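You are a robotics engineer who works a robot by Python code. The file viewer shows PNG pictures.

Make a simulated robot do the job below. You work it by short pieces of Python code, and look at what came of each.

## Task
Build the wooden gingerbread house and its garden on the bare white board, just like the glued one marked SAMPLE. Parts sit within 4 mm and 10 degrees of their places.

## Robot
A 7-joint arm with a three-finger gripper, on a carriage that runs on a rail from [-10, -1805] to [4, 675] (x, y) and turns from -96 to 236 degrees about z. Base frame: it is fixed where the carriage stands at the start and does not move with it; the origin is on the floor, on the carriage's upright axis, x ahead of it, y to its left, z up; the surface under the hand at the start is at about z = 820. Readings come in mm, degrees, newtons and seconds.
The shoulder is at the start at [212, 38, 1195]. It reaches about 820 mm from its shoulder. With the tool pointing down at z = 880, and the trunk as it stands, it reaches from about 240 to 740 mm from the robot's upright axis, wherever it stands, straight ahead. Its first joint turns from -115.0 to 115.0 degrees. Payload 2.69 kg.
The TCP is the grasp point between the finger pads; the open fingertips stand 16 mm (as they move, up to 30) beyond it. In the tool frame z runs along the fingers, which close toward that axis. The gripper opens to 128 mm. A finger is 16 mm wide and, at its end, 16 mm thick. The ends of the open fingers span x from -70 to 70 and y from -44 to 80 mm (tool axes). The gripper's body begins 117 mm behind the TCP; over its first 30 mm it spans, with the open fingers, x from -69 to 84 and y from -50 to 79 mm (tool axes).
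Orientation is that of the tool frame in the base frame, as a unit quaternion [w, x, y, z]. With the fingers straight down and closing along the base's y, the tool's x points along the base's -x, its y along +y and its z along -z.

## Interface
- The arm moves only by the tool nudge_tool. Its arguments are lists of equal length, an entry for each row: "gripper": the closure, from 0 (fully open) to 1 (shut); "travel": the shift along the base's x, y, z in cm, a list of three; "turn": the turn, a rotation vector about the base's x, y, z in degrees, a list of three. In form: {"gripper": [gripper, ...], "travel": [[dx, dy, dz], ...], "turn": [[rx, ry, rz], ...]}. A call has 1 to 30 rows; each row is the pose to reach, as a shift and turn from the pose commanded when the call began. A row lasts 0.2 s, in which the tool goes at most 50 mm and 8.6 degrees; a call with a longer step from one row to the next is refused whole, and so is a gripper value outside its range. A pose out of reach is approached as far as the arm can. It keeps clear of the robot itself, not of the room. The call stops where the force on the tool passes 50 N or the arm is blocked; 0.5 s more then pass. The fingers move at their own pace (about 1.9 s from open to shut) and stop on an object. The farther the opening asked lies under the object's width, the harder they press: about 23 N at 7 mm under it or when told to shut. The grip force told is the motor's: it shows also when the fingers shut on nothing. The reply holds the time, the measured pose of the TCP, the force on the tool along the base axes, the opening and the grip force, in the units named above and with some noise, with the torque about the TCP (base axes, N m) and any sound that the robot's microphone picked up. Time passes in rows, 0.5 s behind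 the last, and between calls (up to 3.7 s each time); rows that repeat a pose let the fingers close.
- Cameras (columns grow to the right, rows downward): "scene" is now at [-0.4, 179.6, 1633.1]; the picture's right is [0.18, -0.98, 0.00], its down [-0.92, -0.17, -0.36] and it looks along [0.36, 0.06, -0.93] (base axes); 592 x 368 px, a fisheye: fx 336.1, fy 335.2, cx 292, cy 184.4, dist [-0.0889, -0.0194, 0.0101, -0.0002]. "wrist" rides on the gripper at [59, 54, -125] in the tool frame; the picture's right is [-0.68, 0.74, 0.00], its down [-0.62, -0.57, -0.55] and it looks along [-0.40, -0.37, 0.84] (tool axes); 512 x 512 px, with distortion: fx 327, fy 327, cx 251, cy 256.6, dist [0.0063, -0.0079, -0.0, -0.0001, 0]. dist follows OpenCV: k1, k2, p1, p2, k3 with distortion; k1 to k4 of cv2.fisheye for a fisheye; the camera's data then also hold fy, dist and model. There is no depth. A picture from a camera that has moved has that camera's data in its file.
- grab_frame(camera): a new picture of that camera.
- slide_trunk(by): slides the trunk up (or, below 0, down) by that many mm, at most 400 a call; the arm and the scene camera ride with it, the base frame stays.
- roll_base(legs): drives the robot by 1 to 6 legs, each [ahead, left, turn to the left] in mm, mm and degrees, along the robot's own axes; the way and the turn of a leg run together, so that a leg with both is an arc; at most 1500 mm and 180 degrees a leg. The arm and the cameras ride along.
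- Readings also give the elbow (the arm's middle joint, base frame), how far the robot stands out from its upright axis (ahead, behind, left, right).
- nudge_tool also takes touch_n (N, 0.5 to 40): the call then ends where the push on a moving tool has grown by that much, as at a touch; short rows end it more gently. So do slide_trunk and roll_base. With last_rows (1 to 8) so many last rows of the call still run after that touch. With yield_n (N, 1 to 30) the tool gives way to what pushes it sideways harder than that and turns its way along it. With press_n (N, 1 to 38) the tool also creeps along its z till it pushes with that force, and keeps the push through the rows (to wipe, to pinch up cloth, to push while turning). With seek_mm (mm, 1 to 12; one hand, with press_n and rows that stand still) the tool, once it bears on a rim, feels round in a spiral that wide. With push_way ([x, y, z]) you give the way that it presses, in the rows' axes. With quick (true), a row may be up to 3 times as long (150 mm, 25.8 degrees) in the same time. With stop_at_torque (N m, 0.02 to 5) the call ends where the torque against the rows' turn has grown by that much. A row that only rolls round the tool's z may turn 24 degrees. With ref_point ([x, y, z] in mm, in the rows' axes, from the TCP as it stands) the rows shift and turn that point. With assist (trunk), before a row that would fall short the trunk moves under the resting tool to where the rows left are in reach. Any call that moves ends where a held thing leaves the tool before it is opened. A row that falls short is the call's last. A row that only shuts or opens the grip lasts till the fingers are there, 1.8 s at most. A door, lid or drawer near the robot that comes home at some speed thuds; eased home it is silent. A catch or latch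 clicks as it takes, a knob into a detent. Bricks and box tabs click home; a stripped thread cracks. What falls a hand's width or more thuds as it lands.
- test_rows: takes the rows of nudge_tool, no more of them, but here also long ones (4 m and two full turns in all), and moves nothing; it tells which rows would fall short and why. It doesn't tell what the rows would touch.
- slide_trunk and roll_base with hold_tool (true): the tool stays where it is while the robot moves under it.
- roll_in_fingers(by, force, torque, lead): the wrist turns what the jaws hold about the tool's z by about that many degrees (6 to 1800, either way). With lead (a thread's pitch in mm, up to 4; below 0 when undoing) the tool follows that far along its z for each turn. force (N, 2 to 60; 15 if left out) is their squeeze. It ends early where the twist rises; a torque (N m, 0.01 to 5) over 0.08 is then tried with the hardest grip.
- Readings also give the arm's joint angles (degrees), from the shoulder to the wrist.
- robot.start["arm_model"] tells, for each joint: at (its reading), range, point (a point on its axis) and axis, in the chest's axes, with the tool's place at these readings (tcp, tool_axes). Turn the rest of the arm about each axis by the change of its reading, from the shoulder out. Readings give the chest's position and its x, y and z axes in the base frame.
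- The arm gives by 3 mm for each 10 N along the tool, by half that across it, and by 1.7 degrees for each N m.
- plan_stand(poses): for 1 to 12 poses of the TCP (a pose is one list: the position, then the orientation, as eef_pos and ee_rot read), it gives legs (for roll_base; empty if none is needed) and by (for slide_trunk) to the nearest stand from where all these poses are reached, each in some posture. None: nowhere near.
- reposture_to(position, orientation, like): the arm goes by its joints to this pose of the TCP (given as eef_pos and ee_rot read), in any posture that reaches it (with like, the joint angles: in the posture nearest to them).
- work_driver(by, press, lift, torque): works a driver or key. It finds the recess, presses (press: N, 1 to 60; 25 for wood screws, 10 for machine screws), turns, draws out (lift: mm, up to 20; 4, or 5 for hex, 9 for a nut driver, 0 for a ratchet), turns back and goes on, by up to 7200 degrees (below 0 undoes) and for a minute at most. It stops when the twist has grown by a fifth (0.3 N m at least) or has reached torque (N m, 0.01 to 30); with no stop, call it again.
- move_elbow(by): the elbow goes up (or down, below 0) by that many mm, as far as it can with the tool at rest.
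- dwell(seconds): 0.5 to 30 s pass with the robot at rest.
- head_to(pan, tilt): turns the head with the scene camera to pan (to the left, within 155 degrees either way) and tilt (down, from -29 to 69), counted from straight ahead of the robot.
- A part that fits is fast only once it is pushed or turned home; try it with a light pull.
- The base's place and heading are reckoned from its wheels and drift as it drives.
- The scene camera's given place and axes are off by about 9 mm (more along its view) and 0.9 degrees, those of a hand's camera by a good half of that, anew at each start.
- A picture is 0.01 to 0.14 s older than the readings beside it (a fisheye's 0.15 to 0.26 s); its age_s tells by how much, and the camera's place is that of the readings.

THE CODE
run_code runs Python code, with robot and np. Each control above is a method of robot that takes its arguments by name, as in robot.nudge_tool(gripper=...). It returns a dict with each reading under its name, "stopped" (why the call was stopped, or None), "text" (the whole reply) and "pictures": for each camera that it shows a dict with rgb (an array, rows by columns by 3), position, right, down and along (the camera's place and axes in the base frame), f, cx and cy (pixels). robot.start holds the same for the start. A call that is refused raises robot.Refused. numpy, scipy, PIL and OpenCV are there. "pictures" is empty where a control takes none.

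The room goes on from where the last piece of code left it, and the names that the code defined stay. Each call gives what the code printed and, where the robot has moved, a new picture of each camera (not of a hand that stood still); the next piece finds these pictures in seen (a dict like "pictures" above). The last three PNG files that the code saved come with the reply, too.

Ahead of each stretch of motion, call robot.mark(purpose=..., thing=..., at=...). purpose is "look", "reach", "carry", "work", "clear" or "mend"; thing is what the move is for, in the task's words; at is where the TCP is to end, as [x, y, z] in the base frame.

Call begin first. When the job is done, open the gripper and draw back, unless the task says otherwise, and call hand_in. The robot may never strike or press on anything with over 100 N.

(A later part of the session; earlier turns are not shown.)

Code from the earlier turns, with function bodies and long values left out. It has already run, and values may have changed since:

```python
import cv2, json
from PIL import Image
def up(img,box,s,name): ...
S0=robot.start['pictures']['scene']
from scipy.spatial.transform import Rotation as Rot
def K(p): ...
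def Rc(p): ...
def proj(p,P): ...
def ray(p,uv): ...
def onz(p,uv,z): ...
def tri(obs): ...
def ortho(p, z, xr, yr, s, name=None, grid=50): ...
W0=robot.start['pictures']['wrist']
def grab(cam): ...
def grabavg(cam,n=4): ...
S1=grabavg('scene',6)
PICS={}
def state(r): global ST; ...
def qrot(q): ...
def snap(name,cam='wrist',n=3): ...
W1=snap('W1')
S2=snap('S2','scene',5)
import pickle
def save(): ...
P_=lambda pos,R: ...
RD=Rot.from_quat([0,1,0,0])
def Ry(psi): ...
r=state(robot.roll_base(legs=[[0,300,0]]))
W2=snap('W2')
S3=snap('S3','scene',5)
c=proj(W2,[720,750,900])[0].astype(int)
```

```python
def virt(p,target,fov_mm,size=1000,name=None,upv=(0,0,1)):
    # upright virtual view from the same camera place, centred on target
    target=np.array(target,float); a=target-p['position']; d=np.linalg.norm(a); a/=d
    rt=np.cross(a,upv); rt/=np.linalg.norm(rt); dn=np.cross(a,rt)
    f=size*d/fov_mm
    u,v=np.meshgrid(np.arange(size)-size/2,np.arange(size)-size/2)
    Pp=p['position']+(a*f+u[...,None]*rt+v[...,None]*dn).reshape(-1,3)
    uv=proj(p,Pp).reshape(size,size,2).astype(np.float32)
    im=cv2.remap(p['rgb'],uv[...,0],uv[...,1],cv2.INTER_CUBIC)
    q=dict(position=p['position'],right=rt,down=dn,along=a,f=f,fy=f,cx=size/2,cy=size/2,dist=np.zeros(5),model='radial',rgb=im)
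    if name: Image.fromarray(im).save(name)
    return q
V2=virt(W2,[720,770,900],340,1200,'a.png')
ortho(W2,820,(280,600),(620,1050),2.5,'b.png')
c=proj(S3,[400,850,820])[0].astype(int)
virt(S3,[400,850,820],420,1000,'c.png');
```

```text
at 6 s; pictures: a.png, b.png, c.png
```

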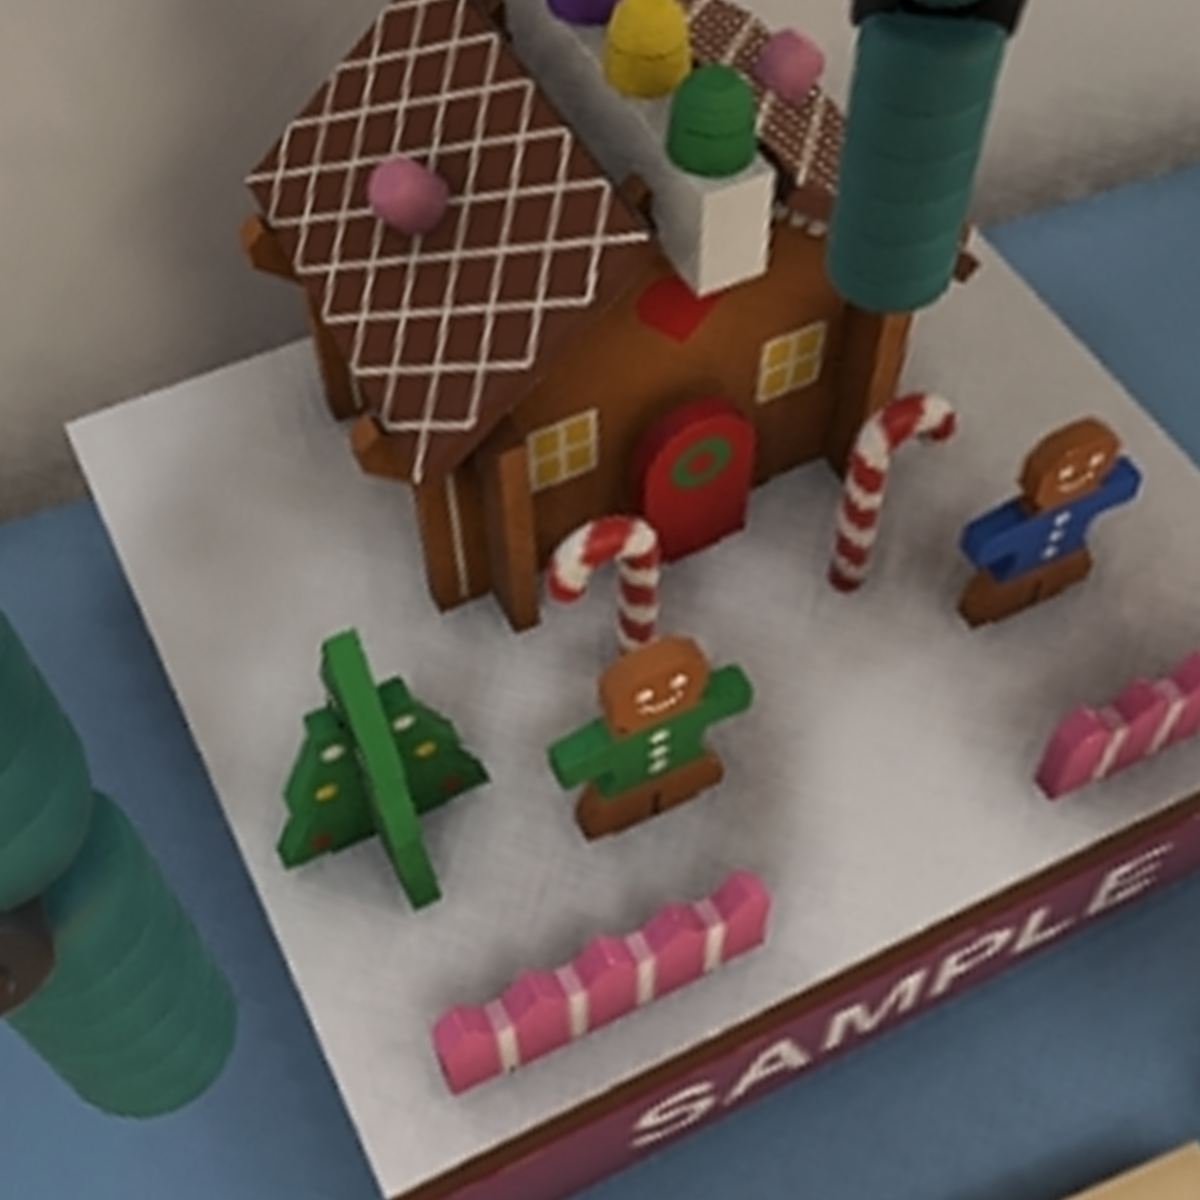

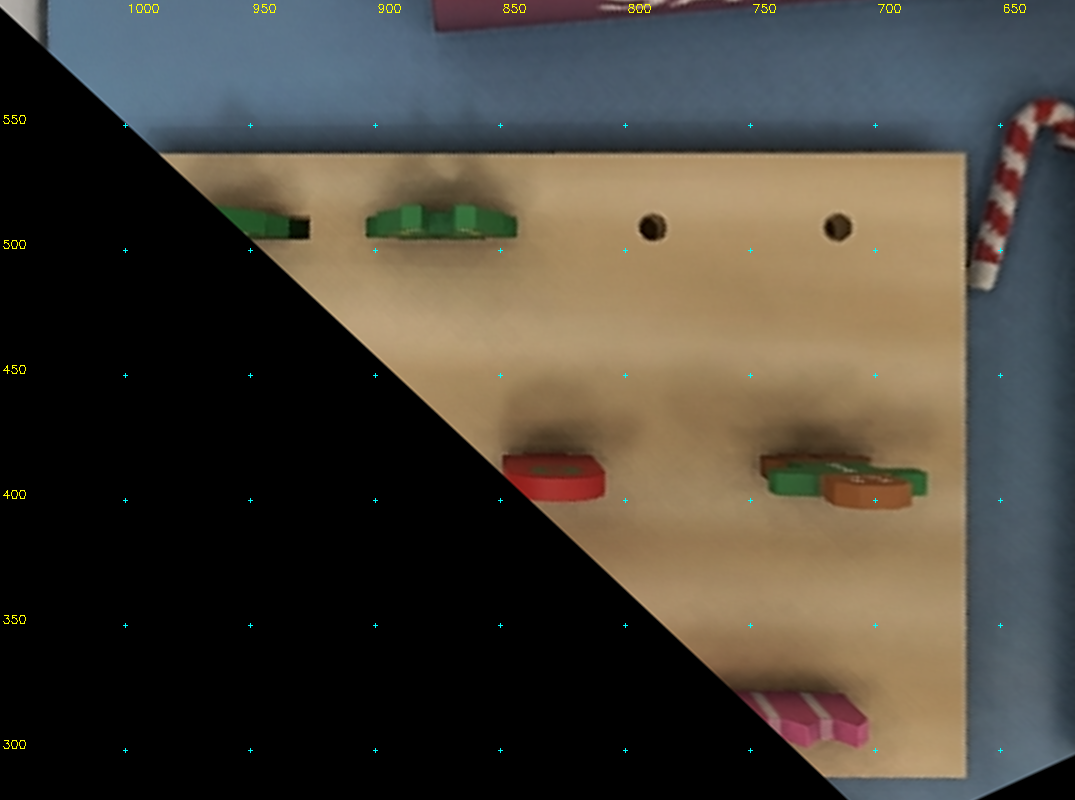

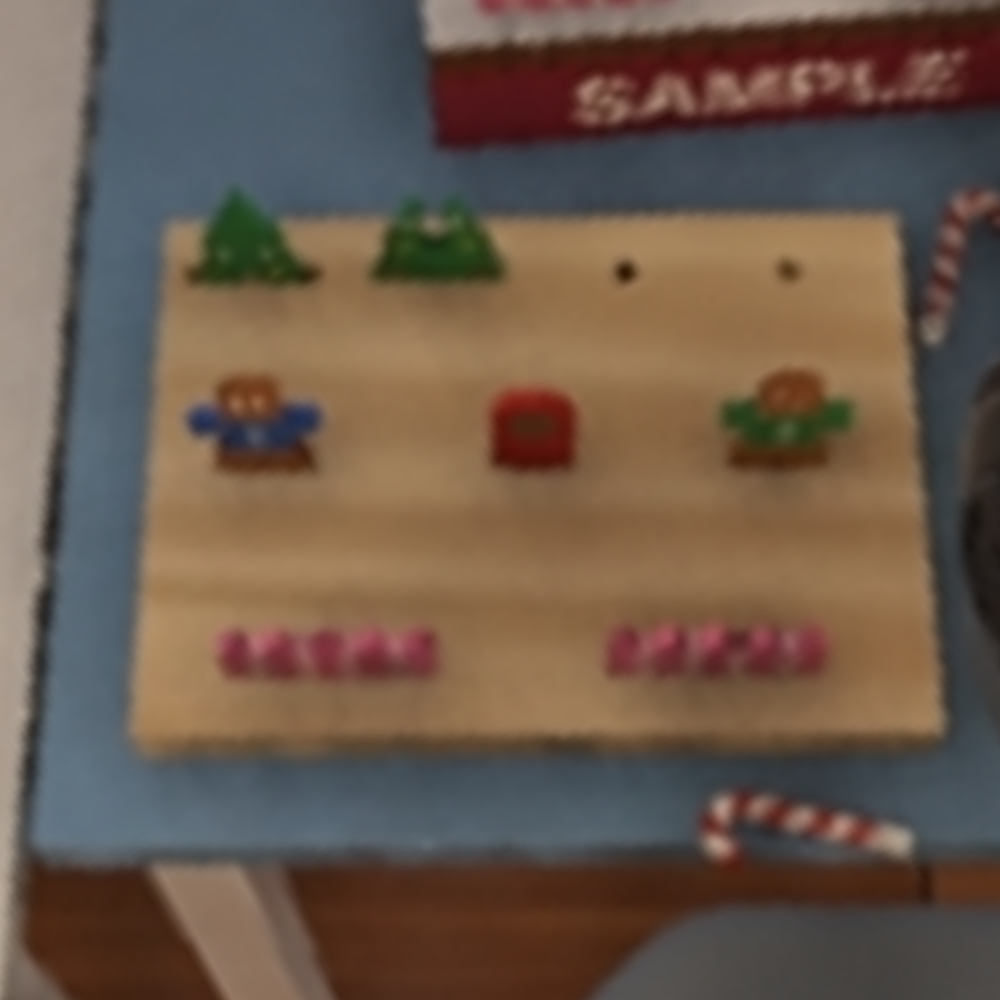

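```python
from scipy.spatial.transform import Slerp
def cur(): return np.array(ST['eef_pos'],float), qrot(ST['ee_rot'])
GR=0.0
def g_of(w): return float(np.clip(1-w/128,0,1))
def mkrows(wps,vmax=40,wmax=7.5,base=None,ease=True):
    # wps: list of (pos,R,grip); smooth path through them
    p0,R0=base if base else cur()
    P=[p0];Rs=[R0];G=[GR]
    for p,R,g in wps:
        P.append(np.array(p,float) if p is not None else P[-1]); Rs.append(R if R is not None else Rs[-1]); G.append(G[-1] if g is None else g)
    L=[max(np.linalg.norm(P[i+1]-P[i])/vmax,np.degrees((Rs[i+1]*Rs[i].inv()).magnitude())/wmax,abs(G[i+1]-G[i])/0.105,1e-3) for i in range(len(wps))]
    T=np.r_[0,np.cumsum(L)]; tot=T[-1]
    n=int(np.ceil(tot+(1.0 if ease else 0)))
    w=np.ones(n)
    if ease and n>=3: w[0]=.55;w[-1]=.45
    s=np.cumsum(w)/w.sum()*tot; s[-1]=tot
    sl=Slerp(T,Rot.concatenate(Rs)); P=np.array(P)
    tr=[];tu=[];gr=[]
    for t in np.clip(s,0,tot):
        p=np.array([np.interp(t,T,P[:,k]) for k in range(3)])
        tr.append([float(v) for v in (p-p0)/10]); tu.append([float(v) for v in (sl(t)*R0.inv()).as_rotvec(degrees=True)]); gr.append(float(np.interp(t,T,G)))
    return dict(gripper=gr,travel=tr,turn=tu)
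def brief(r):
    R=qrot(r['ee_rot']); m=R.as_matrix()
    print('t',r['time'],'pos',r['eef_pos'],'rotvec vs down',np.round((R*RD.inv()).as_rotvec(degrees=True),1),'F',r['ft_force'],'T',r['wrist_torque'],'w',r['width'],'gf',r['grip_force'],'J',r['joint angles'],'STOP:',r['stopped'])
    ex=[l for l in r['text'].split('\n') if l.split(':')[0] not in ('time','eef_pos','ee_rot','ft_force','wrist_torque','width','grip_force','joint angles','elbow','trunk travel left (down, up)','robot x, y, heading','stands out','chest position','chest axes','head pan, tilt')]
    if ex: print('   ',ex)
LOG=[]
def nudge(rows,**kw):
    global GR
    r=state(robot.nudge_tool(**rows,**kw)); GR=rows['gripper'][-1]; brief(r); LOG.append({k:v for k,v in r.items() if k!='pictures'}); return r
def go(wps,vmax=40,wmax=7.5,hold=0,ease=True,**kw):
    rows=mkrows(wps,vmax,wmax,ease=ease)
    for i in range(hold):
        for k in rows: rows[k].append(rows[k][-1])
    return nudge(rows,**kw)
def test(wps,**k):
    t=robot.test_rows(**mkrows(wps,**k)); print(t['text']); return t
def snapw(name,n=3):
    p=snap(name,'wrist',n); p['eef']=cur(); p['width']=ST['width']; p['chest']=ST['chest position']; save(); return p
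W2['eef']=cur()
wp=[([413,833,1000],Ry(30),0.0)]
test(wp)
robot.mark(purpose='reach',thing='door',at=[413,833,1000])
go(wp)
robot.mark(purpose='look',thing='white board',at=[413,833,1000])
state(robot.head_to(pan=-15,tilt=62))
W3=snapw('W3'); S4=snap('S4','scene',4)
```

```text
every row is in reach
t 7.9 pos [414.5, 834.0, 1000.0] rotvec vs down [-0.2  0.  29.8] F [0.0, -1.0, 0.3] T [0.0, 0.02, -0.01] w 128.0 gf 0.0 J [-17.9, -18.8, 17.6, 138.0, -7.7, 28.2, -0.4] STOP: None
    ["joints allow a turn about the tool's z of: [200.0, -180.0]"]
at 9 s; pictures: scene, wrist
```

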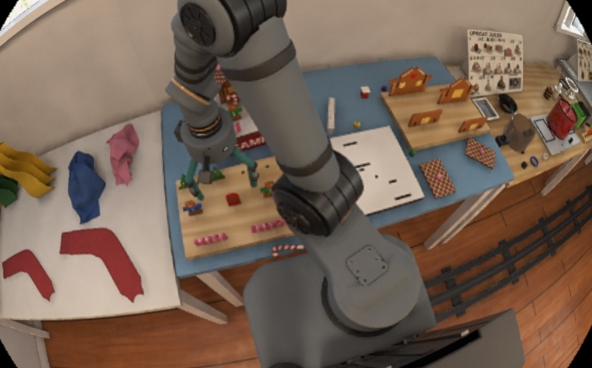

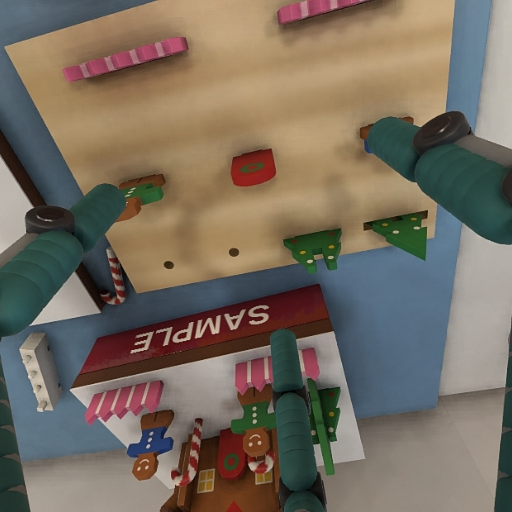

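```python
def zoom(p,box,s,name=None,pts=None,step=10,lines=None):
    x0,y0,x1,y1=box
    M=np.array([[s,0,-(x0)*s],[0,s,-(y0)*s]],float)
    im=cv2.warpAffine(p['rgb'],M,(int((x1-x0)*s),int((y1-y0)*s)),flags=cv2.INTER_CUBIC)
    if step:
        for x in range(int(np.ceil(x0/step)*step),x1,step):
            cv2.line(im,(int((x-x0)*s),0),(int((x-x0)*s),6),(255,255,0),1); cv2.putText(im,str(x),(int((x-x0)*s)-10,18),0,0.35,(255,255,0),1)
        for y in range(int(np.ceil(y0/step)*step),y1,step):
            cv2.line(im,(0,int((y-y0)*s)),(6,int((y-y0)*s)),(255,255,0),1); cv2.putText(im,str(y),(8,int((y-y0)*s)+4),0,0.35,(255,255,0),1)
    if pts is not None:
        for q in np.atleast_2d(pts): cv2.drawMarker(im,(int(round((q[0]-x0)*s)),int(round((q[1]-y0)*s))),(0,255,255),cv2.MARKER_CROSS,7,1)
    if lines is not None:
        for L in lines:
            cv2.polylines(im,[np.round((np.array(L)-[x0,y0])*s*16).astype(np.int32)],False,(0,255,255),1,cv2.LINE_AA,4)
    if name: Image.fromarray(im).save(name)
    return im
zoom(W3,(90,130,450,320),4,'a.png',step=20)
virt(W3,[720,770,900],320,1100,'b.png')
def blob(p,uv,rad=12,dark=True):
    # centroid of a dark blob near uv
    g=p['rgb'].astype(float).mean(2); x,y=int(round(uv[0])),int(round(uv[1]))
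    s=g[max(y-rad,0):y+rad+1,max(x-rad,0):x+rad+1]
    big=cv2.resize(s,None,fx=8,fy=8,interpolation=cv2.INTER_CUBIC)
    bg=np.median(np.r_[s[0],s[-1],s[:,0],s[:,-1]]); fg=np.percentile(s[rad-2:rad+3,rad-2:rad+3],50)
    m=(big<(bg+fg)/2).astype(np.uint8); n,l=cv2.connectedComponents(m); k=l[rad*8+4,rad*8+4]
    yy,xx=np.nonzero(l==k); return np.array([(xx.mean()+.5)/8-.5+max(x-rad,0),(yy.mean()+.5)/8-.5+max(y-rad,0)])
for a,b in(((184,152),(168,265)),((222,112),(234,252))):
    a=blob(W2,a,9);b=blob(W3,b,9);print(a,b,tri([(W2,a),(W3,b)]))
```

```text
[183.30554517 151.70006357] [168.3641055  264.54230377] (array([507.61967466, 723.29695166, 843.90113006]), [array([ 0.1, -0.1]), array([-0.1,  0. ])])
[221.12205109 111.58781006] [233.50127266 251.8215904 ] (array([507.552294  , 793.81169148, 843.92500747]), [array([ 0.3, -0.3]), array([-0.4,  0.1])])
at 9 s; pictures: a.png, b.png
```

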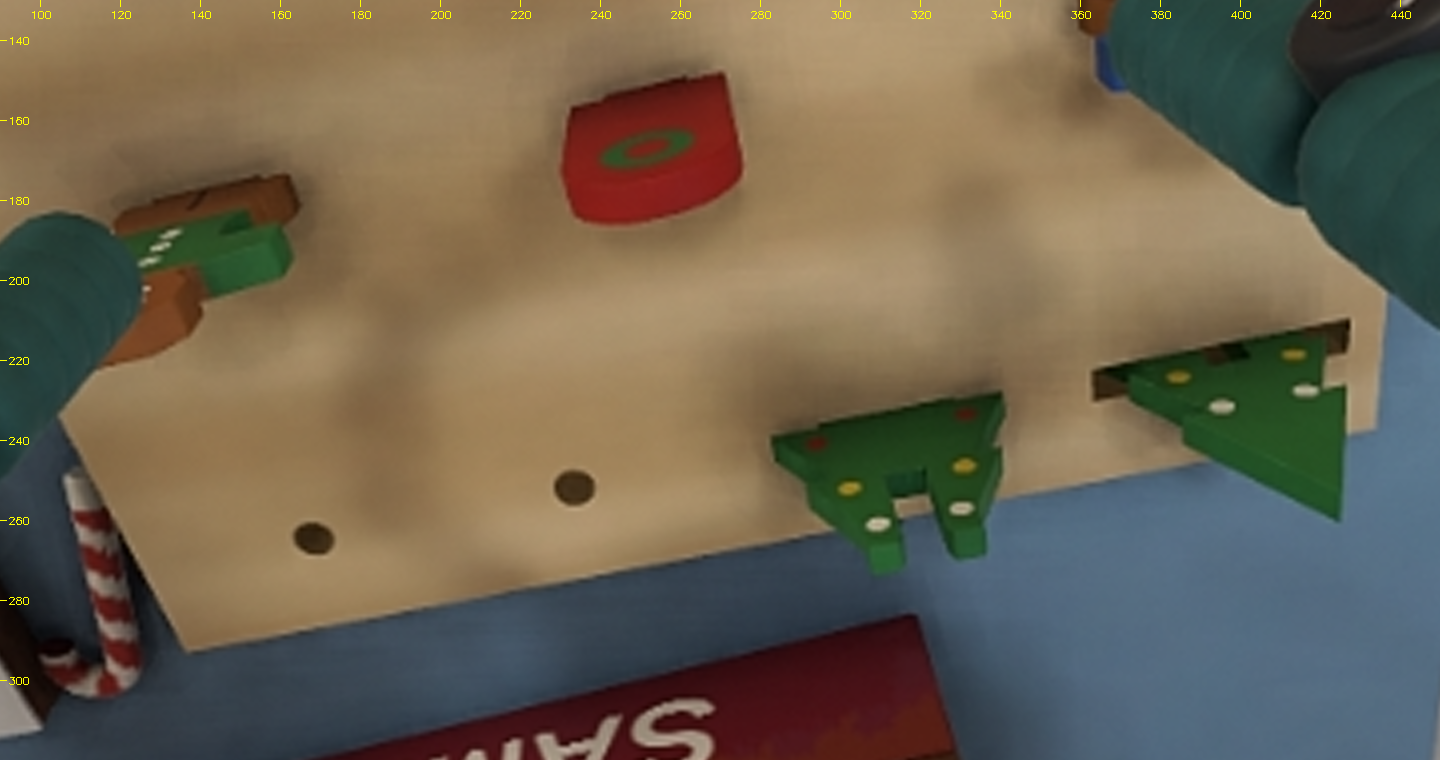

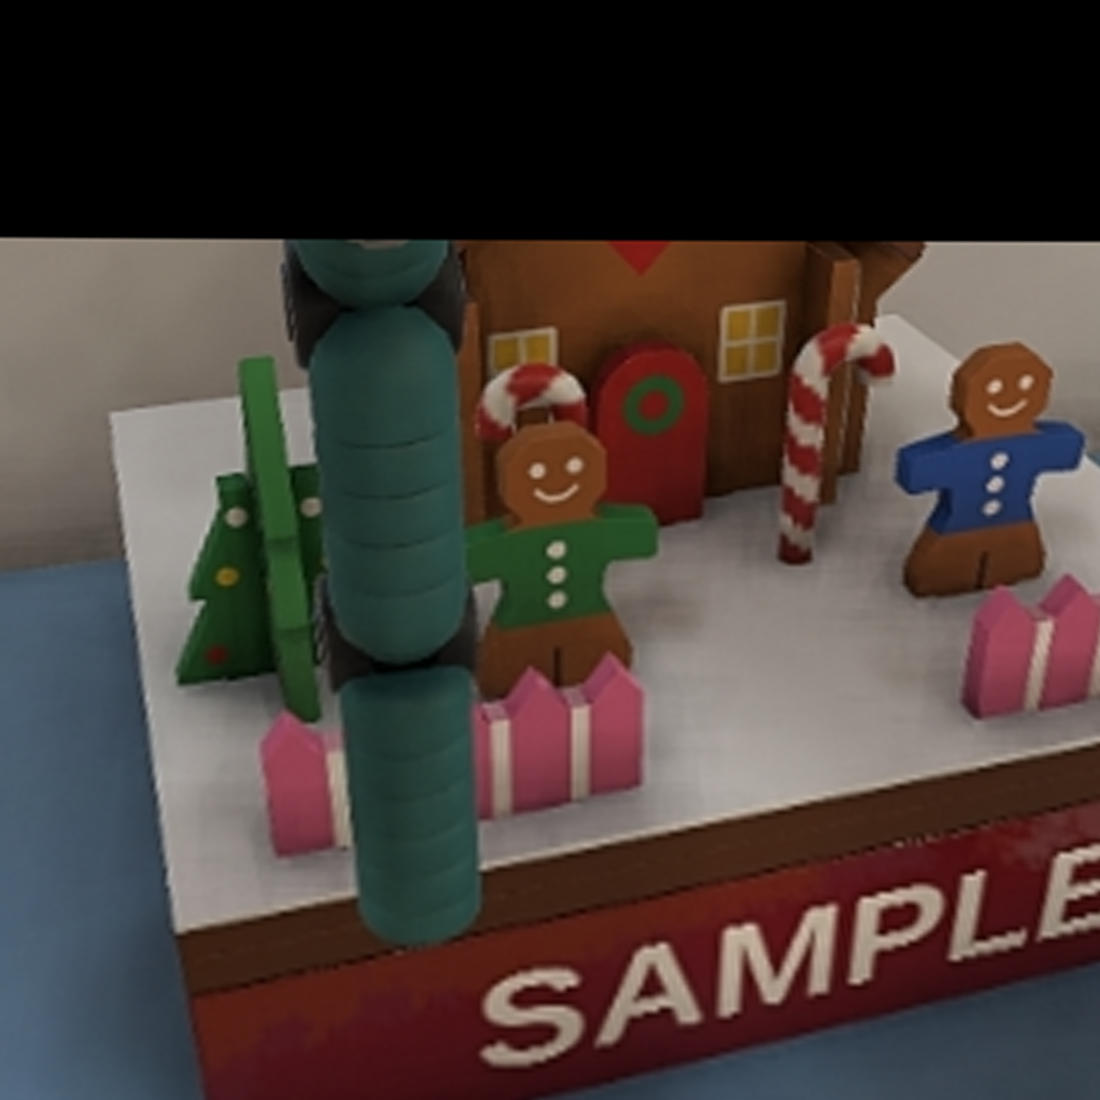

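```python
from scipy.optimize import least_squares
from scipy.ndimage import map_coordinates
def samp(img,uv):
    uv=np.asarray(uv); return np.stack([map_coordinates(img[...,c].astype(float),[uv[...,1],uv[...,0]],order=1,mode='nearest') for c in range(3)],-1)
def edgepts(p,a,b,half=3.0,n=None,trim=0.1):
    # subpixel edge points between pixel a and b
    a=np.array(a,float);b=np.array(b,float);L=np.linalg.norm(b-a);t=(b-a)/L;nn=np.array([-t[1],t[0]])
    n=n or max(int(L/1.5),4); ss=np.linspace(trim,1-trim,n); o=np.arange(-half,half+.01,.125)
    base=a+ss[:,None]*(b-a)
    prof=samp(p['rgb'],base[:,None,:]+o[None,:,None]*nn)
    out=[]
    for i in range(n):
        from scipy.ndimage import gaussian_filter1d
        g=np.linalg.norm(gaussian_filter1d(prof[i],4,axis=0,order=1,mode='nearest'),axis=1); k=g.argmax()
        if 2<k<len(o)-3:
            lo,hi=max(k-8,0),min(k+9,len(o)); w=np.maximum(g[lo:hi]-.5*g[k],0); out.append(base[i]+nn*(w@o[lo:hi]/w.sum()))
    return np.array(out)
def fitline(q):
    for it in range(4):
        c=q.mean(0); u,s,vt=np.linalg.svd(q-c); d=(q-c)@vt[1]
        keep=np.abs(d)<max(2*np.std(d),0.15)
        if it<3: q=q[keep]
    return c,vt[0]
def corner(p,c,a,b,half=2.5):
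    c=np.array(c,float)
    for it in range(2):
        c1,d1=fitline(edgepts(p,c,a,half)); c2,d2=fitline(edgepts(p,c,b,half))
        t=np.linalg.solve(np.c_[d1,-d2],c2-c1); c=c1+t[0]*d1
        a=c1+d1*((np.array(a)-c1)@d1); b=c2+d2*((np.array(b)-c2)@d2)
    return c
zoom(W2,(0,0,256,256),4,'a.png',step=20); zoom(W2,(110,90,460,350),3.5,'b.png',step=20); zoom(W3,(0,230,400,480),3.3,'c.png',step=20);
```

```text
at 9 s; pictures: a.png, b.png, c.png
```

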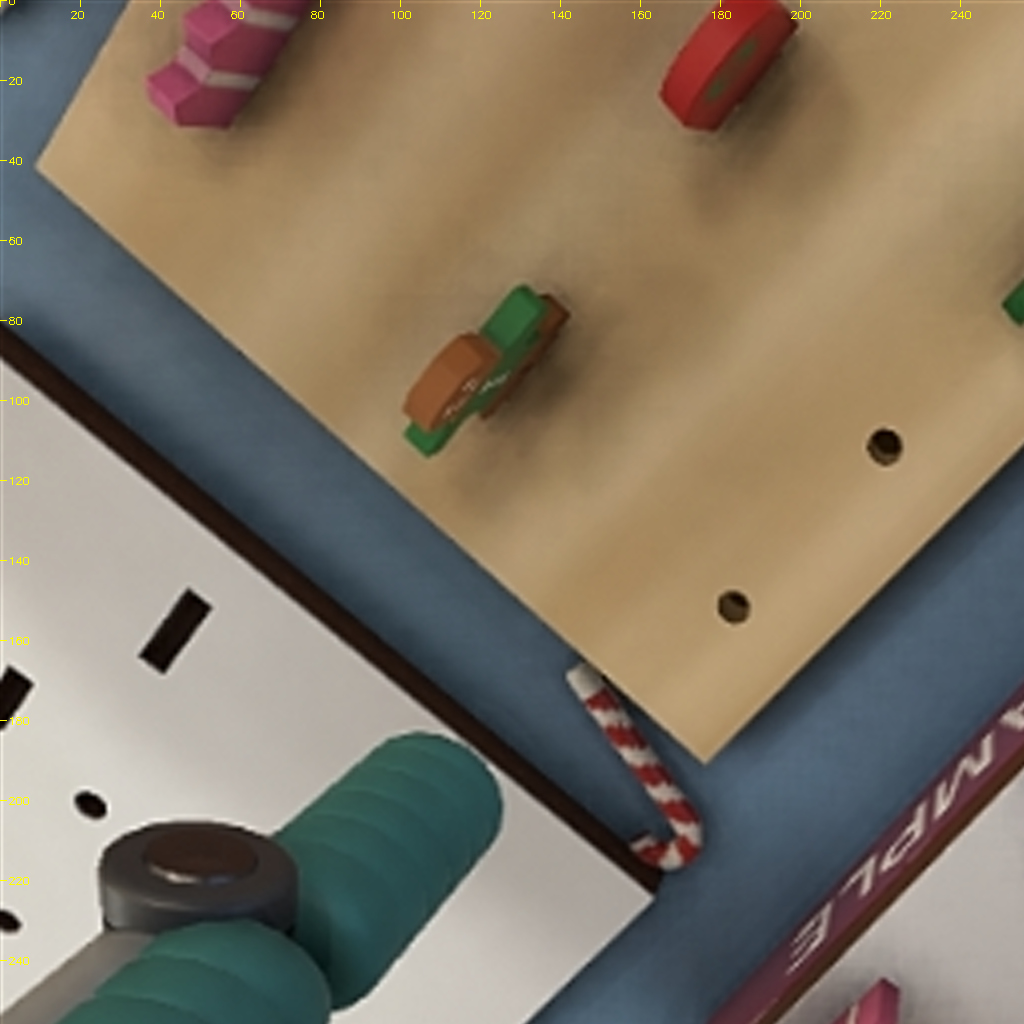

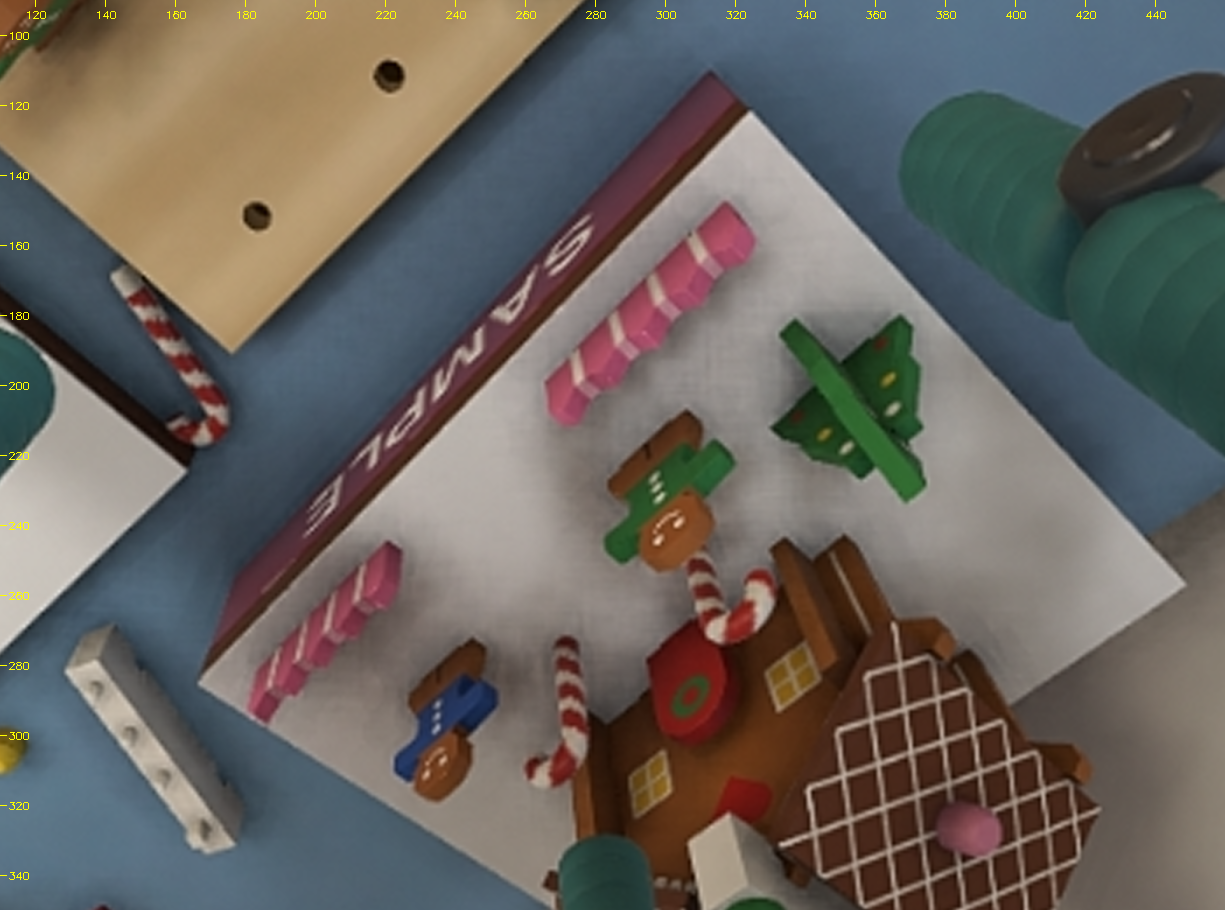

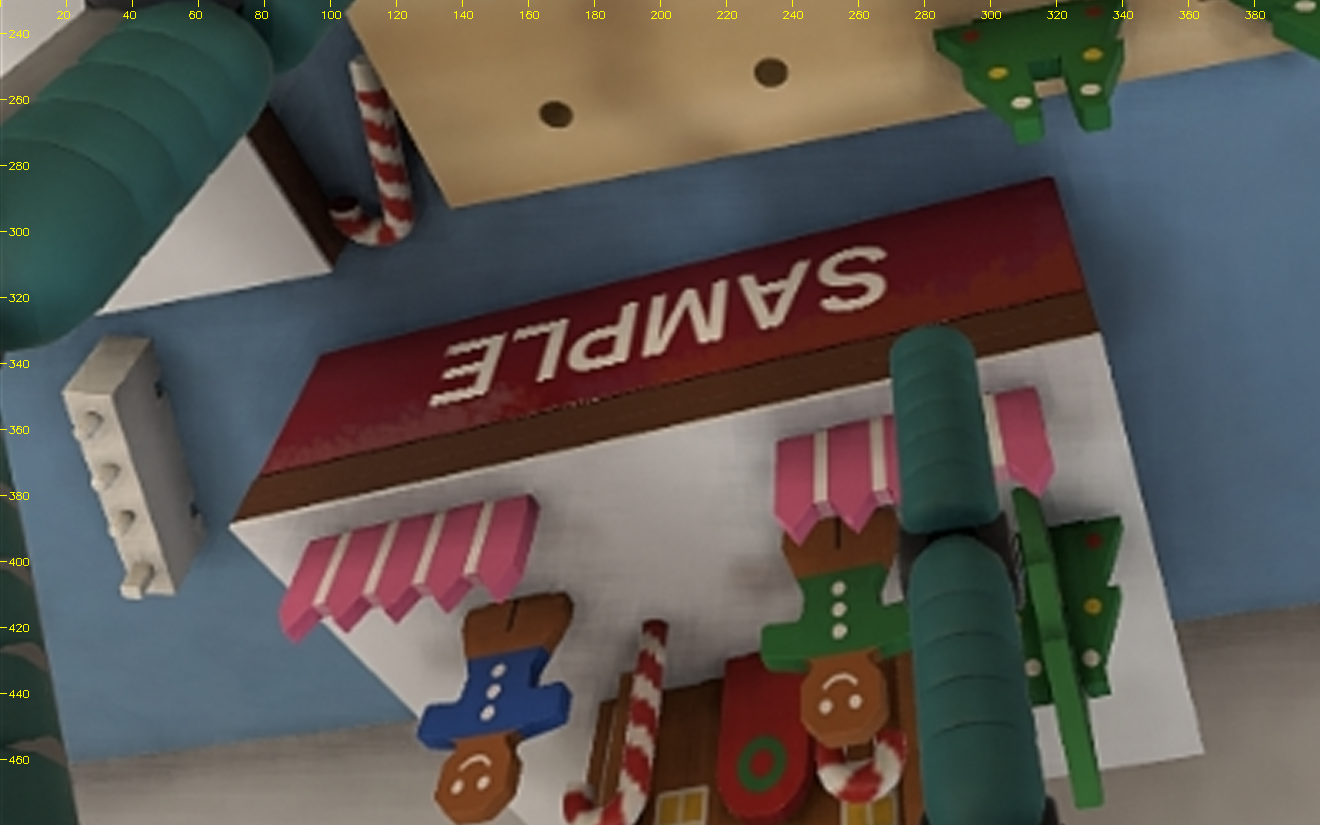

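```python
OBS={}
def add(name,pic,uv): OBS.setdefault(name,{})[pic]=np.array(uv,float)
add('h1','W2',blob(W2,(184,152),9));add('h1','W3',blob(W3,(168,265),9))
add('h2','W2',blob(W2,(222,112),9));add('h2','W3',blob(W3,(234,252),9))
add('tc1','W2',corner(W2,(176.3,190.7),(155,172),(230,137)));add('tc1','W3',corner(W3,(137,292.8),(124,267),(200,280.7)))
add('tc2','W2',corner(W2,(9,41.5),(60,87),(30,4)));add('tc2','W3',corner(W3,(5,46.5),(40,112),(100,20)))
add('bc1','W2',corner(W2,(163.5,224.3),(130,197),(135,252)));add('bc1','W3',corner(W3,(100.5,312),(77,275),(40,323)))
add('s1','W2',corner(W2,(324.3,121.5),(250,198.5),(380,182)));add('s1','W3',corner(W3,(333,331),(300,338.3),(350,400)))
add('s2','W2',corner(W2,(167,285),(230,219.5),(182,294)));add('s2','W3',corner(W3,(70,389),(200,360.5),(86,406)))
add('s3','W2',corner(W2,(448.5,257),(400,204),(405,288)));add('s3','W3',corner(W3,(364.7,458),(350,400),(335,462.5)))
add('s4','W2',corner(W2,(313,110),(250,180),(321,118)));add('s4','W3',corner(W3,(319,283.5),(200,312),(328,315)))
HE=np.zeros(6)
def cal(p,he=None,d=None):
    he=HE if he is None else he
    p=p.get('raw',p)
    R=Rc(p); pos=p['position']+R.T@he[:3]; R2=Rot.from_rotvec(np.radians(he[3:])).as_matrix().T@R
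    if d is not None:
        pos=pos+d[:3]; R2=R2@Rot.from_rotvec(np.radians(d[3:])).as_matrix().T
    q=dict(p); q.update(position=pos,right=R2[0],down=R2[1],along=R2[2],raw=p); return q
def BA(pics,flat=(),sp=0.4,sr=0.05,spx=0.25,loose={},extra=None,verbose=True):
    names=[n for n,o in OBS.items() if sum(k in pics for k in o)>=2]
    X0=np.array([tri([(cal(PICS[k]),uv) for k,uv in OBS[n].items() if k in pics])[0] for n in names])
    def res(x):
        he=x[:6]; D=x[6:6+6*len(pics)].reshape(-1,6); X=x[6+6*len(pics):].reshape(-1,3)
        r=[he[:3]/3,he[3:]/0.35]
        for k,d in zip(pics,D):
            a,b=loose.get(k,(sp,sr)); r+= [d[:3]/a,d[3:]/b]
            c=cal(PICS[k],he,d); idx=[i for i,n in enumerate(names) if k in OBS[n]]
            if idx: r.append(((proj(c,X[idx])-np.array([OBS[names[i]][k] for i in idx]))/spx).ravel())
        for grp in flat:
            z=np.array([X[names.index(n),2] for n in grp if n in names]); 
            if len(z)>1: r.append((z-z.mean())/0.3)
        if extra: r.append(extra(he,dict(zip(names,X))))
        return np.concatenate(r)
    s=least_squares(res,np.r_[HE,np.zeros(6*len(pics)),X0.ravel()],loss='soft_l1',f_scale=2)
    cov=np.linalg.inv(s.jac.T@s.jac); sd=np.sqrt(np.diag(cov))
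    X=dict(zip(names,s.x[6+6*len(pics):].reshape(-1,3))); D=dict(zip(pics,s.x[6:6+6*len(pics)].reshape(-1,6)))
    print('he',np.round(s.x[:6],2),'sd',np.round(sd[:6],2),'cost',round(s.cost,1))
    if verbose:
        for k in D: print(k,np.round(D[k],2))
        for i,n in enumerate(names): print(n,np.round(X[n],1),np.round(sd[6+6*len(pics)+3*i:][:3],1),[round(float(np.linalg.norm(proj(cal(PICS[k],s.x[:6],D[k]),X[n])[0]-uv)),1) for k,uv in OBS[n].items() if k in pics])
    return s.x[:6],X,D
FLAT=[('h1','h2','tc1','tc2'),('s1','s2','s3')]
he,X,D=BA(['W2','W3'],FLAT)
# the given camera place in the tool frame
for p in (W2,W3):
    pos,R=p['eef']; print(R.inv().apply(p['position']-pos), R.inv().apply(Rc(p)).round(4).tolist())
```

```text
he [-3.83  2.02  1.29  0.38  0.21  0.13] sd [2.18 2.4  2.82 0.15 0.22 0.28] cost 4.3
W2 [-0.14 -0.02  0.14 -0.02 -0.   -0.03]
W3 [ 0.14  0.02 -0.14  0.02  0.02  0.03]
h1 [505.6 722.6 845.6] [1.6 1.8 3.7] [0.0, 0.0]
h2 [505.6 792.4 845.6] [1.8 2.  3.7] [0.1, 0.1]
tc1 [533.6 674.8 845.6] [1.6 1.8 3.7] [0.1, 0.1]
tc2 [298.5 674.5 845.6] [1.7 1.7 3.8] [0.1, 0.0]
bc1 [555.3 618.6 839.5] [1.6 1.9 3.9] [0.0, 0.0]
s1 [584.8 875.  897.7] [2.2 2.3 3.6] [0.1, 0.1]
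s2 [608.6 576.  897.8] [1.7 2.  3.6] [0.3, 0.2]
s3 [843.5 896.  897.7] [3.  3.3 3.7] [0.1, 0.1]
s4 [582.4 874.6 823.7] [2.2 2.4 3.8] [0.0, 0.0]
[  57.80124668   56.24039501 -124.68509875] [[-0.6768, 0.7361, -0.0021], [-0.6144, -0.5664, -0.5493], [-0.4055, -0.3704, 0.8357]]
[  59.07221405   54.69987944 -127.0755945 ] [[-0.6781, 0.735, -0.0007], [-0.6144, -0.5673, -0.5484], [-0.4035, -0.3714, 0.8362]]
at 9 s; pictures: none, as the robot has not moved
```

```python
print(ST['eef_pos'],ST['ee_rot'])
for i in range(5):
    p=grab('wrist'); print(p['position'],p['along'],p['right'])
print(W3['position'])
r=robot.test_rows(gripper=[0],travel=[[0,0,0]],turn=[[0,0,0]]); print(r)
zoom(W3,(0,100,512,512),2.4,'a.png',step=20);
```

```text
[414.5, 834.0, 1000.0] [0.0, -0.257, 0.967, -0.001]
[ 336.   852.4 1127. ] [ 0.5351 -0.1237 -0.8357] [ 0.2237  0.9747 -0.0011]
[ 336.   852.4 1127. ] [ 0.5351 -0.1237 -0.8357] [ 0.2237  0.9747 -0.0011]
[ 336.   852.4 1127. ] [ 0.5351 -0.1237 -0.8357] [ 0.2237  0.9747 -0.0011]
[ 336.   852.4 1127. ] [ 0.5351 -0.1237 -0.8357] [ 0.2237  0.9747 -0.0011]
[ 336.   852.4 1127. ] [ 0.5351 -0.1237 -0.8357] [ 0.2237  0.9747 -0.0011]
[ 336.   852.4 1127. ]
{'stopped': None, 'text': 'every row is in reach', 'every row is in reach': '', 'pictures': {}}
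at 9 s; pictures: scene, wrist, a.png
```

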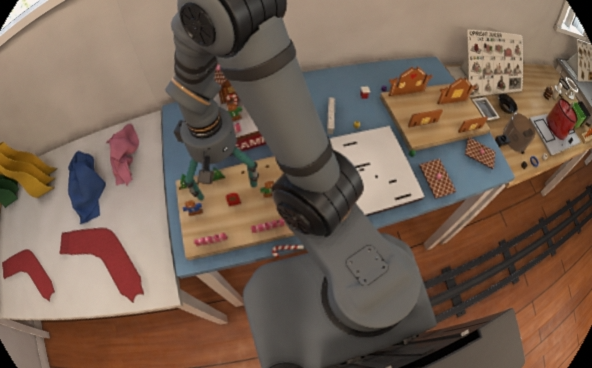

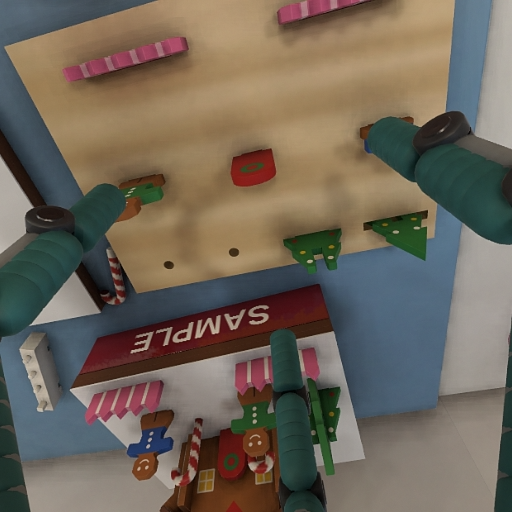

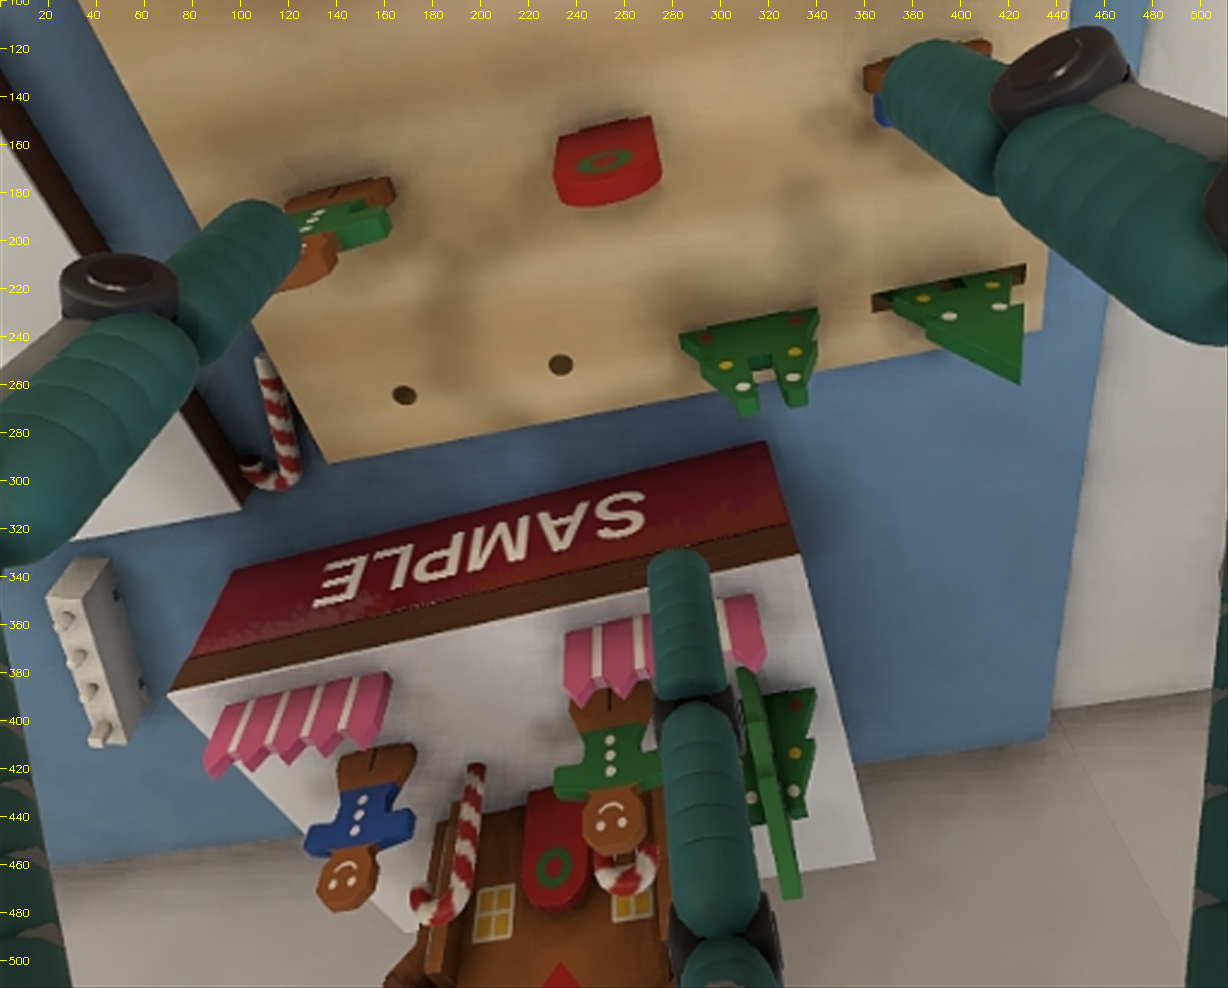

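```python
he,X,D=BA(['W2','W3'],FLAT,sp=0.8,sr=0.1,verbose=False); HE=he
C2=cal(W2,HE,D['W2']);C3=cal(W3,HE,D['W3'])
ZT=X['h1'][2]; print(ZT,X['bc1'],X['s1'],X['s4'])
def plane(p,O,U,V,ur,vr,s,name=None,grid=10,polys=None):
    # picture of the plane O+u*U+v*V (u to the right, v up)
    O,U,V=[np.array(a,float) for a in (O,U,V)]
    us=np.arange(ur[0],ur[1],1/s); vs=np.arange(vr[1],vr[0],-1/s)
    A,B=np.meshgrid(us,vs)
    uv=proj(p,(O+A[...,None]*U+B[...,None]*V).reshape(-1,3)).reshape(A.shape+(2,)).astype(np.float32)
    im=cv2.remap(p['rgb'],uv[...,0],uv[...,1],cv2.INTER_CUBIC)
    if grid:
        for u in np.arange(np.ceil(ur[0]/grid)*grid,ur[1],grid):
            c=int(round((u-ur[0])*s)); cv2.putText(im,str(int(u)),(c-8,12),0,0.35,(255,255,0),1)
            for v in np.arange(np.ceil(vr[0]/grid)*grid,vr[1],grid):
                cv2.drawMarker(im,(c,int(round((vr[1]-v)*s))),(0,255,255),cv2.MARKER_CROSS,3,1)
        for v in np.arange(np.ceil(vr[0]/grid)*grid,vr[1],grid): cv2.putText(im,str(int(v)),(2,int(round((vr[1]-v)*s))+4),0,0.35,(255,255,0),1)
    for pl in polys or []:
        q=np.array(pl,float); cv2.polylines(im,[np.round(np.c_[(q[:,0]-ur[0])*s,(vr[1]-q[:,1])*s]*16).astype(np.int32)],True,(255,255,255),1,cv2.LINE_AA,4)
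    if name: Image.fromarray(im).save(name)
    return im
for n,uv in dict(door=[(232.5,156.5),(270.8,148)],treeA=[(282.7,239.3),(340,228)],slotB=[(363,222.3),(427,209.6),(427,217.3),(363.3,230)],man=[(118.5,184),(162,173.3)]).items():
    print(n,onz(C3,uv,ZT).round(1).tolist())
# sample frame
ey=X['s1']-X['s2']; ey[2]=0; ey/=np.linalg.norm(ey); ex=np.array([ey[1],-ey[0],0]); SO=(X['s1']+X['s2'])/2+130*ex
print('sample centre',SO,np.degrees(np.arctan2(ex[1],ex[0])))
def tos(P): return np.atleast_2d(P-SO)@np.array([ex,ey,[0,0,1]]).T
for n,uv in dict(fenceR=[(93.5,393.7),(160.5,379.5)],fenceL=[(235,363),(313.5,347)],blue=[(141.5,415.3),(170.5,409.5)],treeA=[(339,386.7)],caneR=[(198.5,417.5)]).items():
    print(n,tos(onz(C3,uv,SO[2])).round(1).tolist())
```

```text
he [-2.73  0.87  0.57  0.33  0.18  0.16] sd [2.59 2.59 2.84 0.17 0.23 0.29] cost 3.1
844.3843881041547 [555.23116578 619.00401636 838.19681698] [584.99861275 876.38618432 896.58980394] [582.61653304 875.88933699 822.27719847]
door [[411.9, 817.1, 844.4], [412.3, 850.4, 844.4]]
treeA [[502.3, 845.0, 844.4], [502.4, 901.5, 844.4]]
slotB [[501.2, 923.6, 844.4], [501.2, 983.0, 844.4], [509.6, 983.4, 844.4], [509.8, 923.6, 844.4]]
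man [[412.7, 711.2, 844.4], [412.2, 752.8, 844.4]]
sample centre [726.42277148 736.47232364 896.63582416] 4.504063760096103
fenceR [[-113.2, -128.4, 0.0], [-113.1, -44.2, 0.0]]
fenceL [[-114.0, 43.1, 0.0], [-113.0, 127.4, 0.0]]
blue [[-57.9, -96.4, 0.0], [-58.1, -57.7, 0.0]]
treeA [[-40.2, 141.9, 0.0]]
caneR [[-32.3, -32.2, 0.0]]
at 9 s; pictures: none, as the robot has not moved
```

```python
ZB=838.2
def slots(p,z,xr,yr,s=6,minarea=40):
    im=ortho(p,z,xr,yr,s,grid=0).astype(float); g=im.mean(2)
    valid=cv2.erode((g>3).astype(np.uint8),np.ones((9,9)))
    bg=cv2.morphologyEx(g.astype(np.float32),cv2.MORPH_CLOSE,np.ones((int(16*s),int(16*s))))
    m=((g<(bg+22)/2)&(bg>110)).astype(np.uint8)
    n,l,st,ce=cv2.connectedComponentsWithStats(m); out=[]
    for k in range(1,n):
        A=st[k,4]/s/s
        if A<minarea or A>1000: continue
        yy,xx=np.nonzero(l==k)
        if g[yy,xx].mean()>60 or not valid[yy,xx].all(): continue
        P=np.c_[xr[1]-yy/s,yr[1]-xx/s]; c=P.mean(0); w,v=np.linalg.eigh(np.cov((P-c).T))
        d=v[:,1]*np.sign(v[1,1]); out.append((c,np.sqrt(12*w[1]),np.sqrt(12*w[0]),np.degrees(np.arctan2(-d[0],d[1])),A))
    return out
C1=cal(W1)
for p in (C1,C2):
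    for o in slots(p,ZB,(280,570),(300,640)): print(o[0].round(1),np.round(o[1:],1))
    print()
print(onz(C1,corner(W1,(166,222),(130,193),(220,170)),ZB),onz(C1,corner(W1,(330,62),(280,112),(300,18)),ZB))
ims=[plane(C3,[412.1,833.7,ZT],[0,-1,0],[0,0,1],(-35,35),(-10,80),7),plane(C3,[502.4,873.2,ZT],[0,-1,0],[0,0,1],(-40,40),(-10,80),7),plane(C3,[501.6,953.3,ZT],[0,-1,0],[0,0,1],(-40,40),(-10,80),7)]
Image.fromarray(np.hstack(ims)).save('a.png')
ims=[plane(C3,SO-58*ex-77*ey,-ey,[0,0,1],(-40,40),(-10,90),6),plane(C3,SO-113.3*ex-86*ey,-ey,[0,0,1],(-50,50),(-10,90),6),plane(C3,SO-28*ex-33*ey,-ey,[0,0,1],(-20,40),(-10,90),6)]
Image.fromarray(np.hstack(ims)).save('b.png')
```

```text
[544.1 627.7] [ 20.1  13.4  15.3 232.5]
[415.4 509. ] [  9.7   4.9 -18.4  45.2]

[554.53718812 318.92171033 838.2       ] [554.56749911 618.67006966 838.2       ]
at 9 s; pictures: a.png, b.png
```

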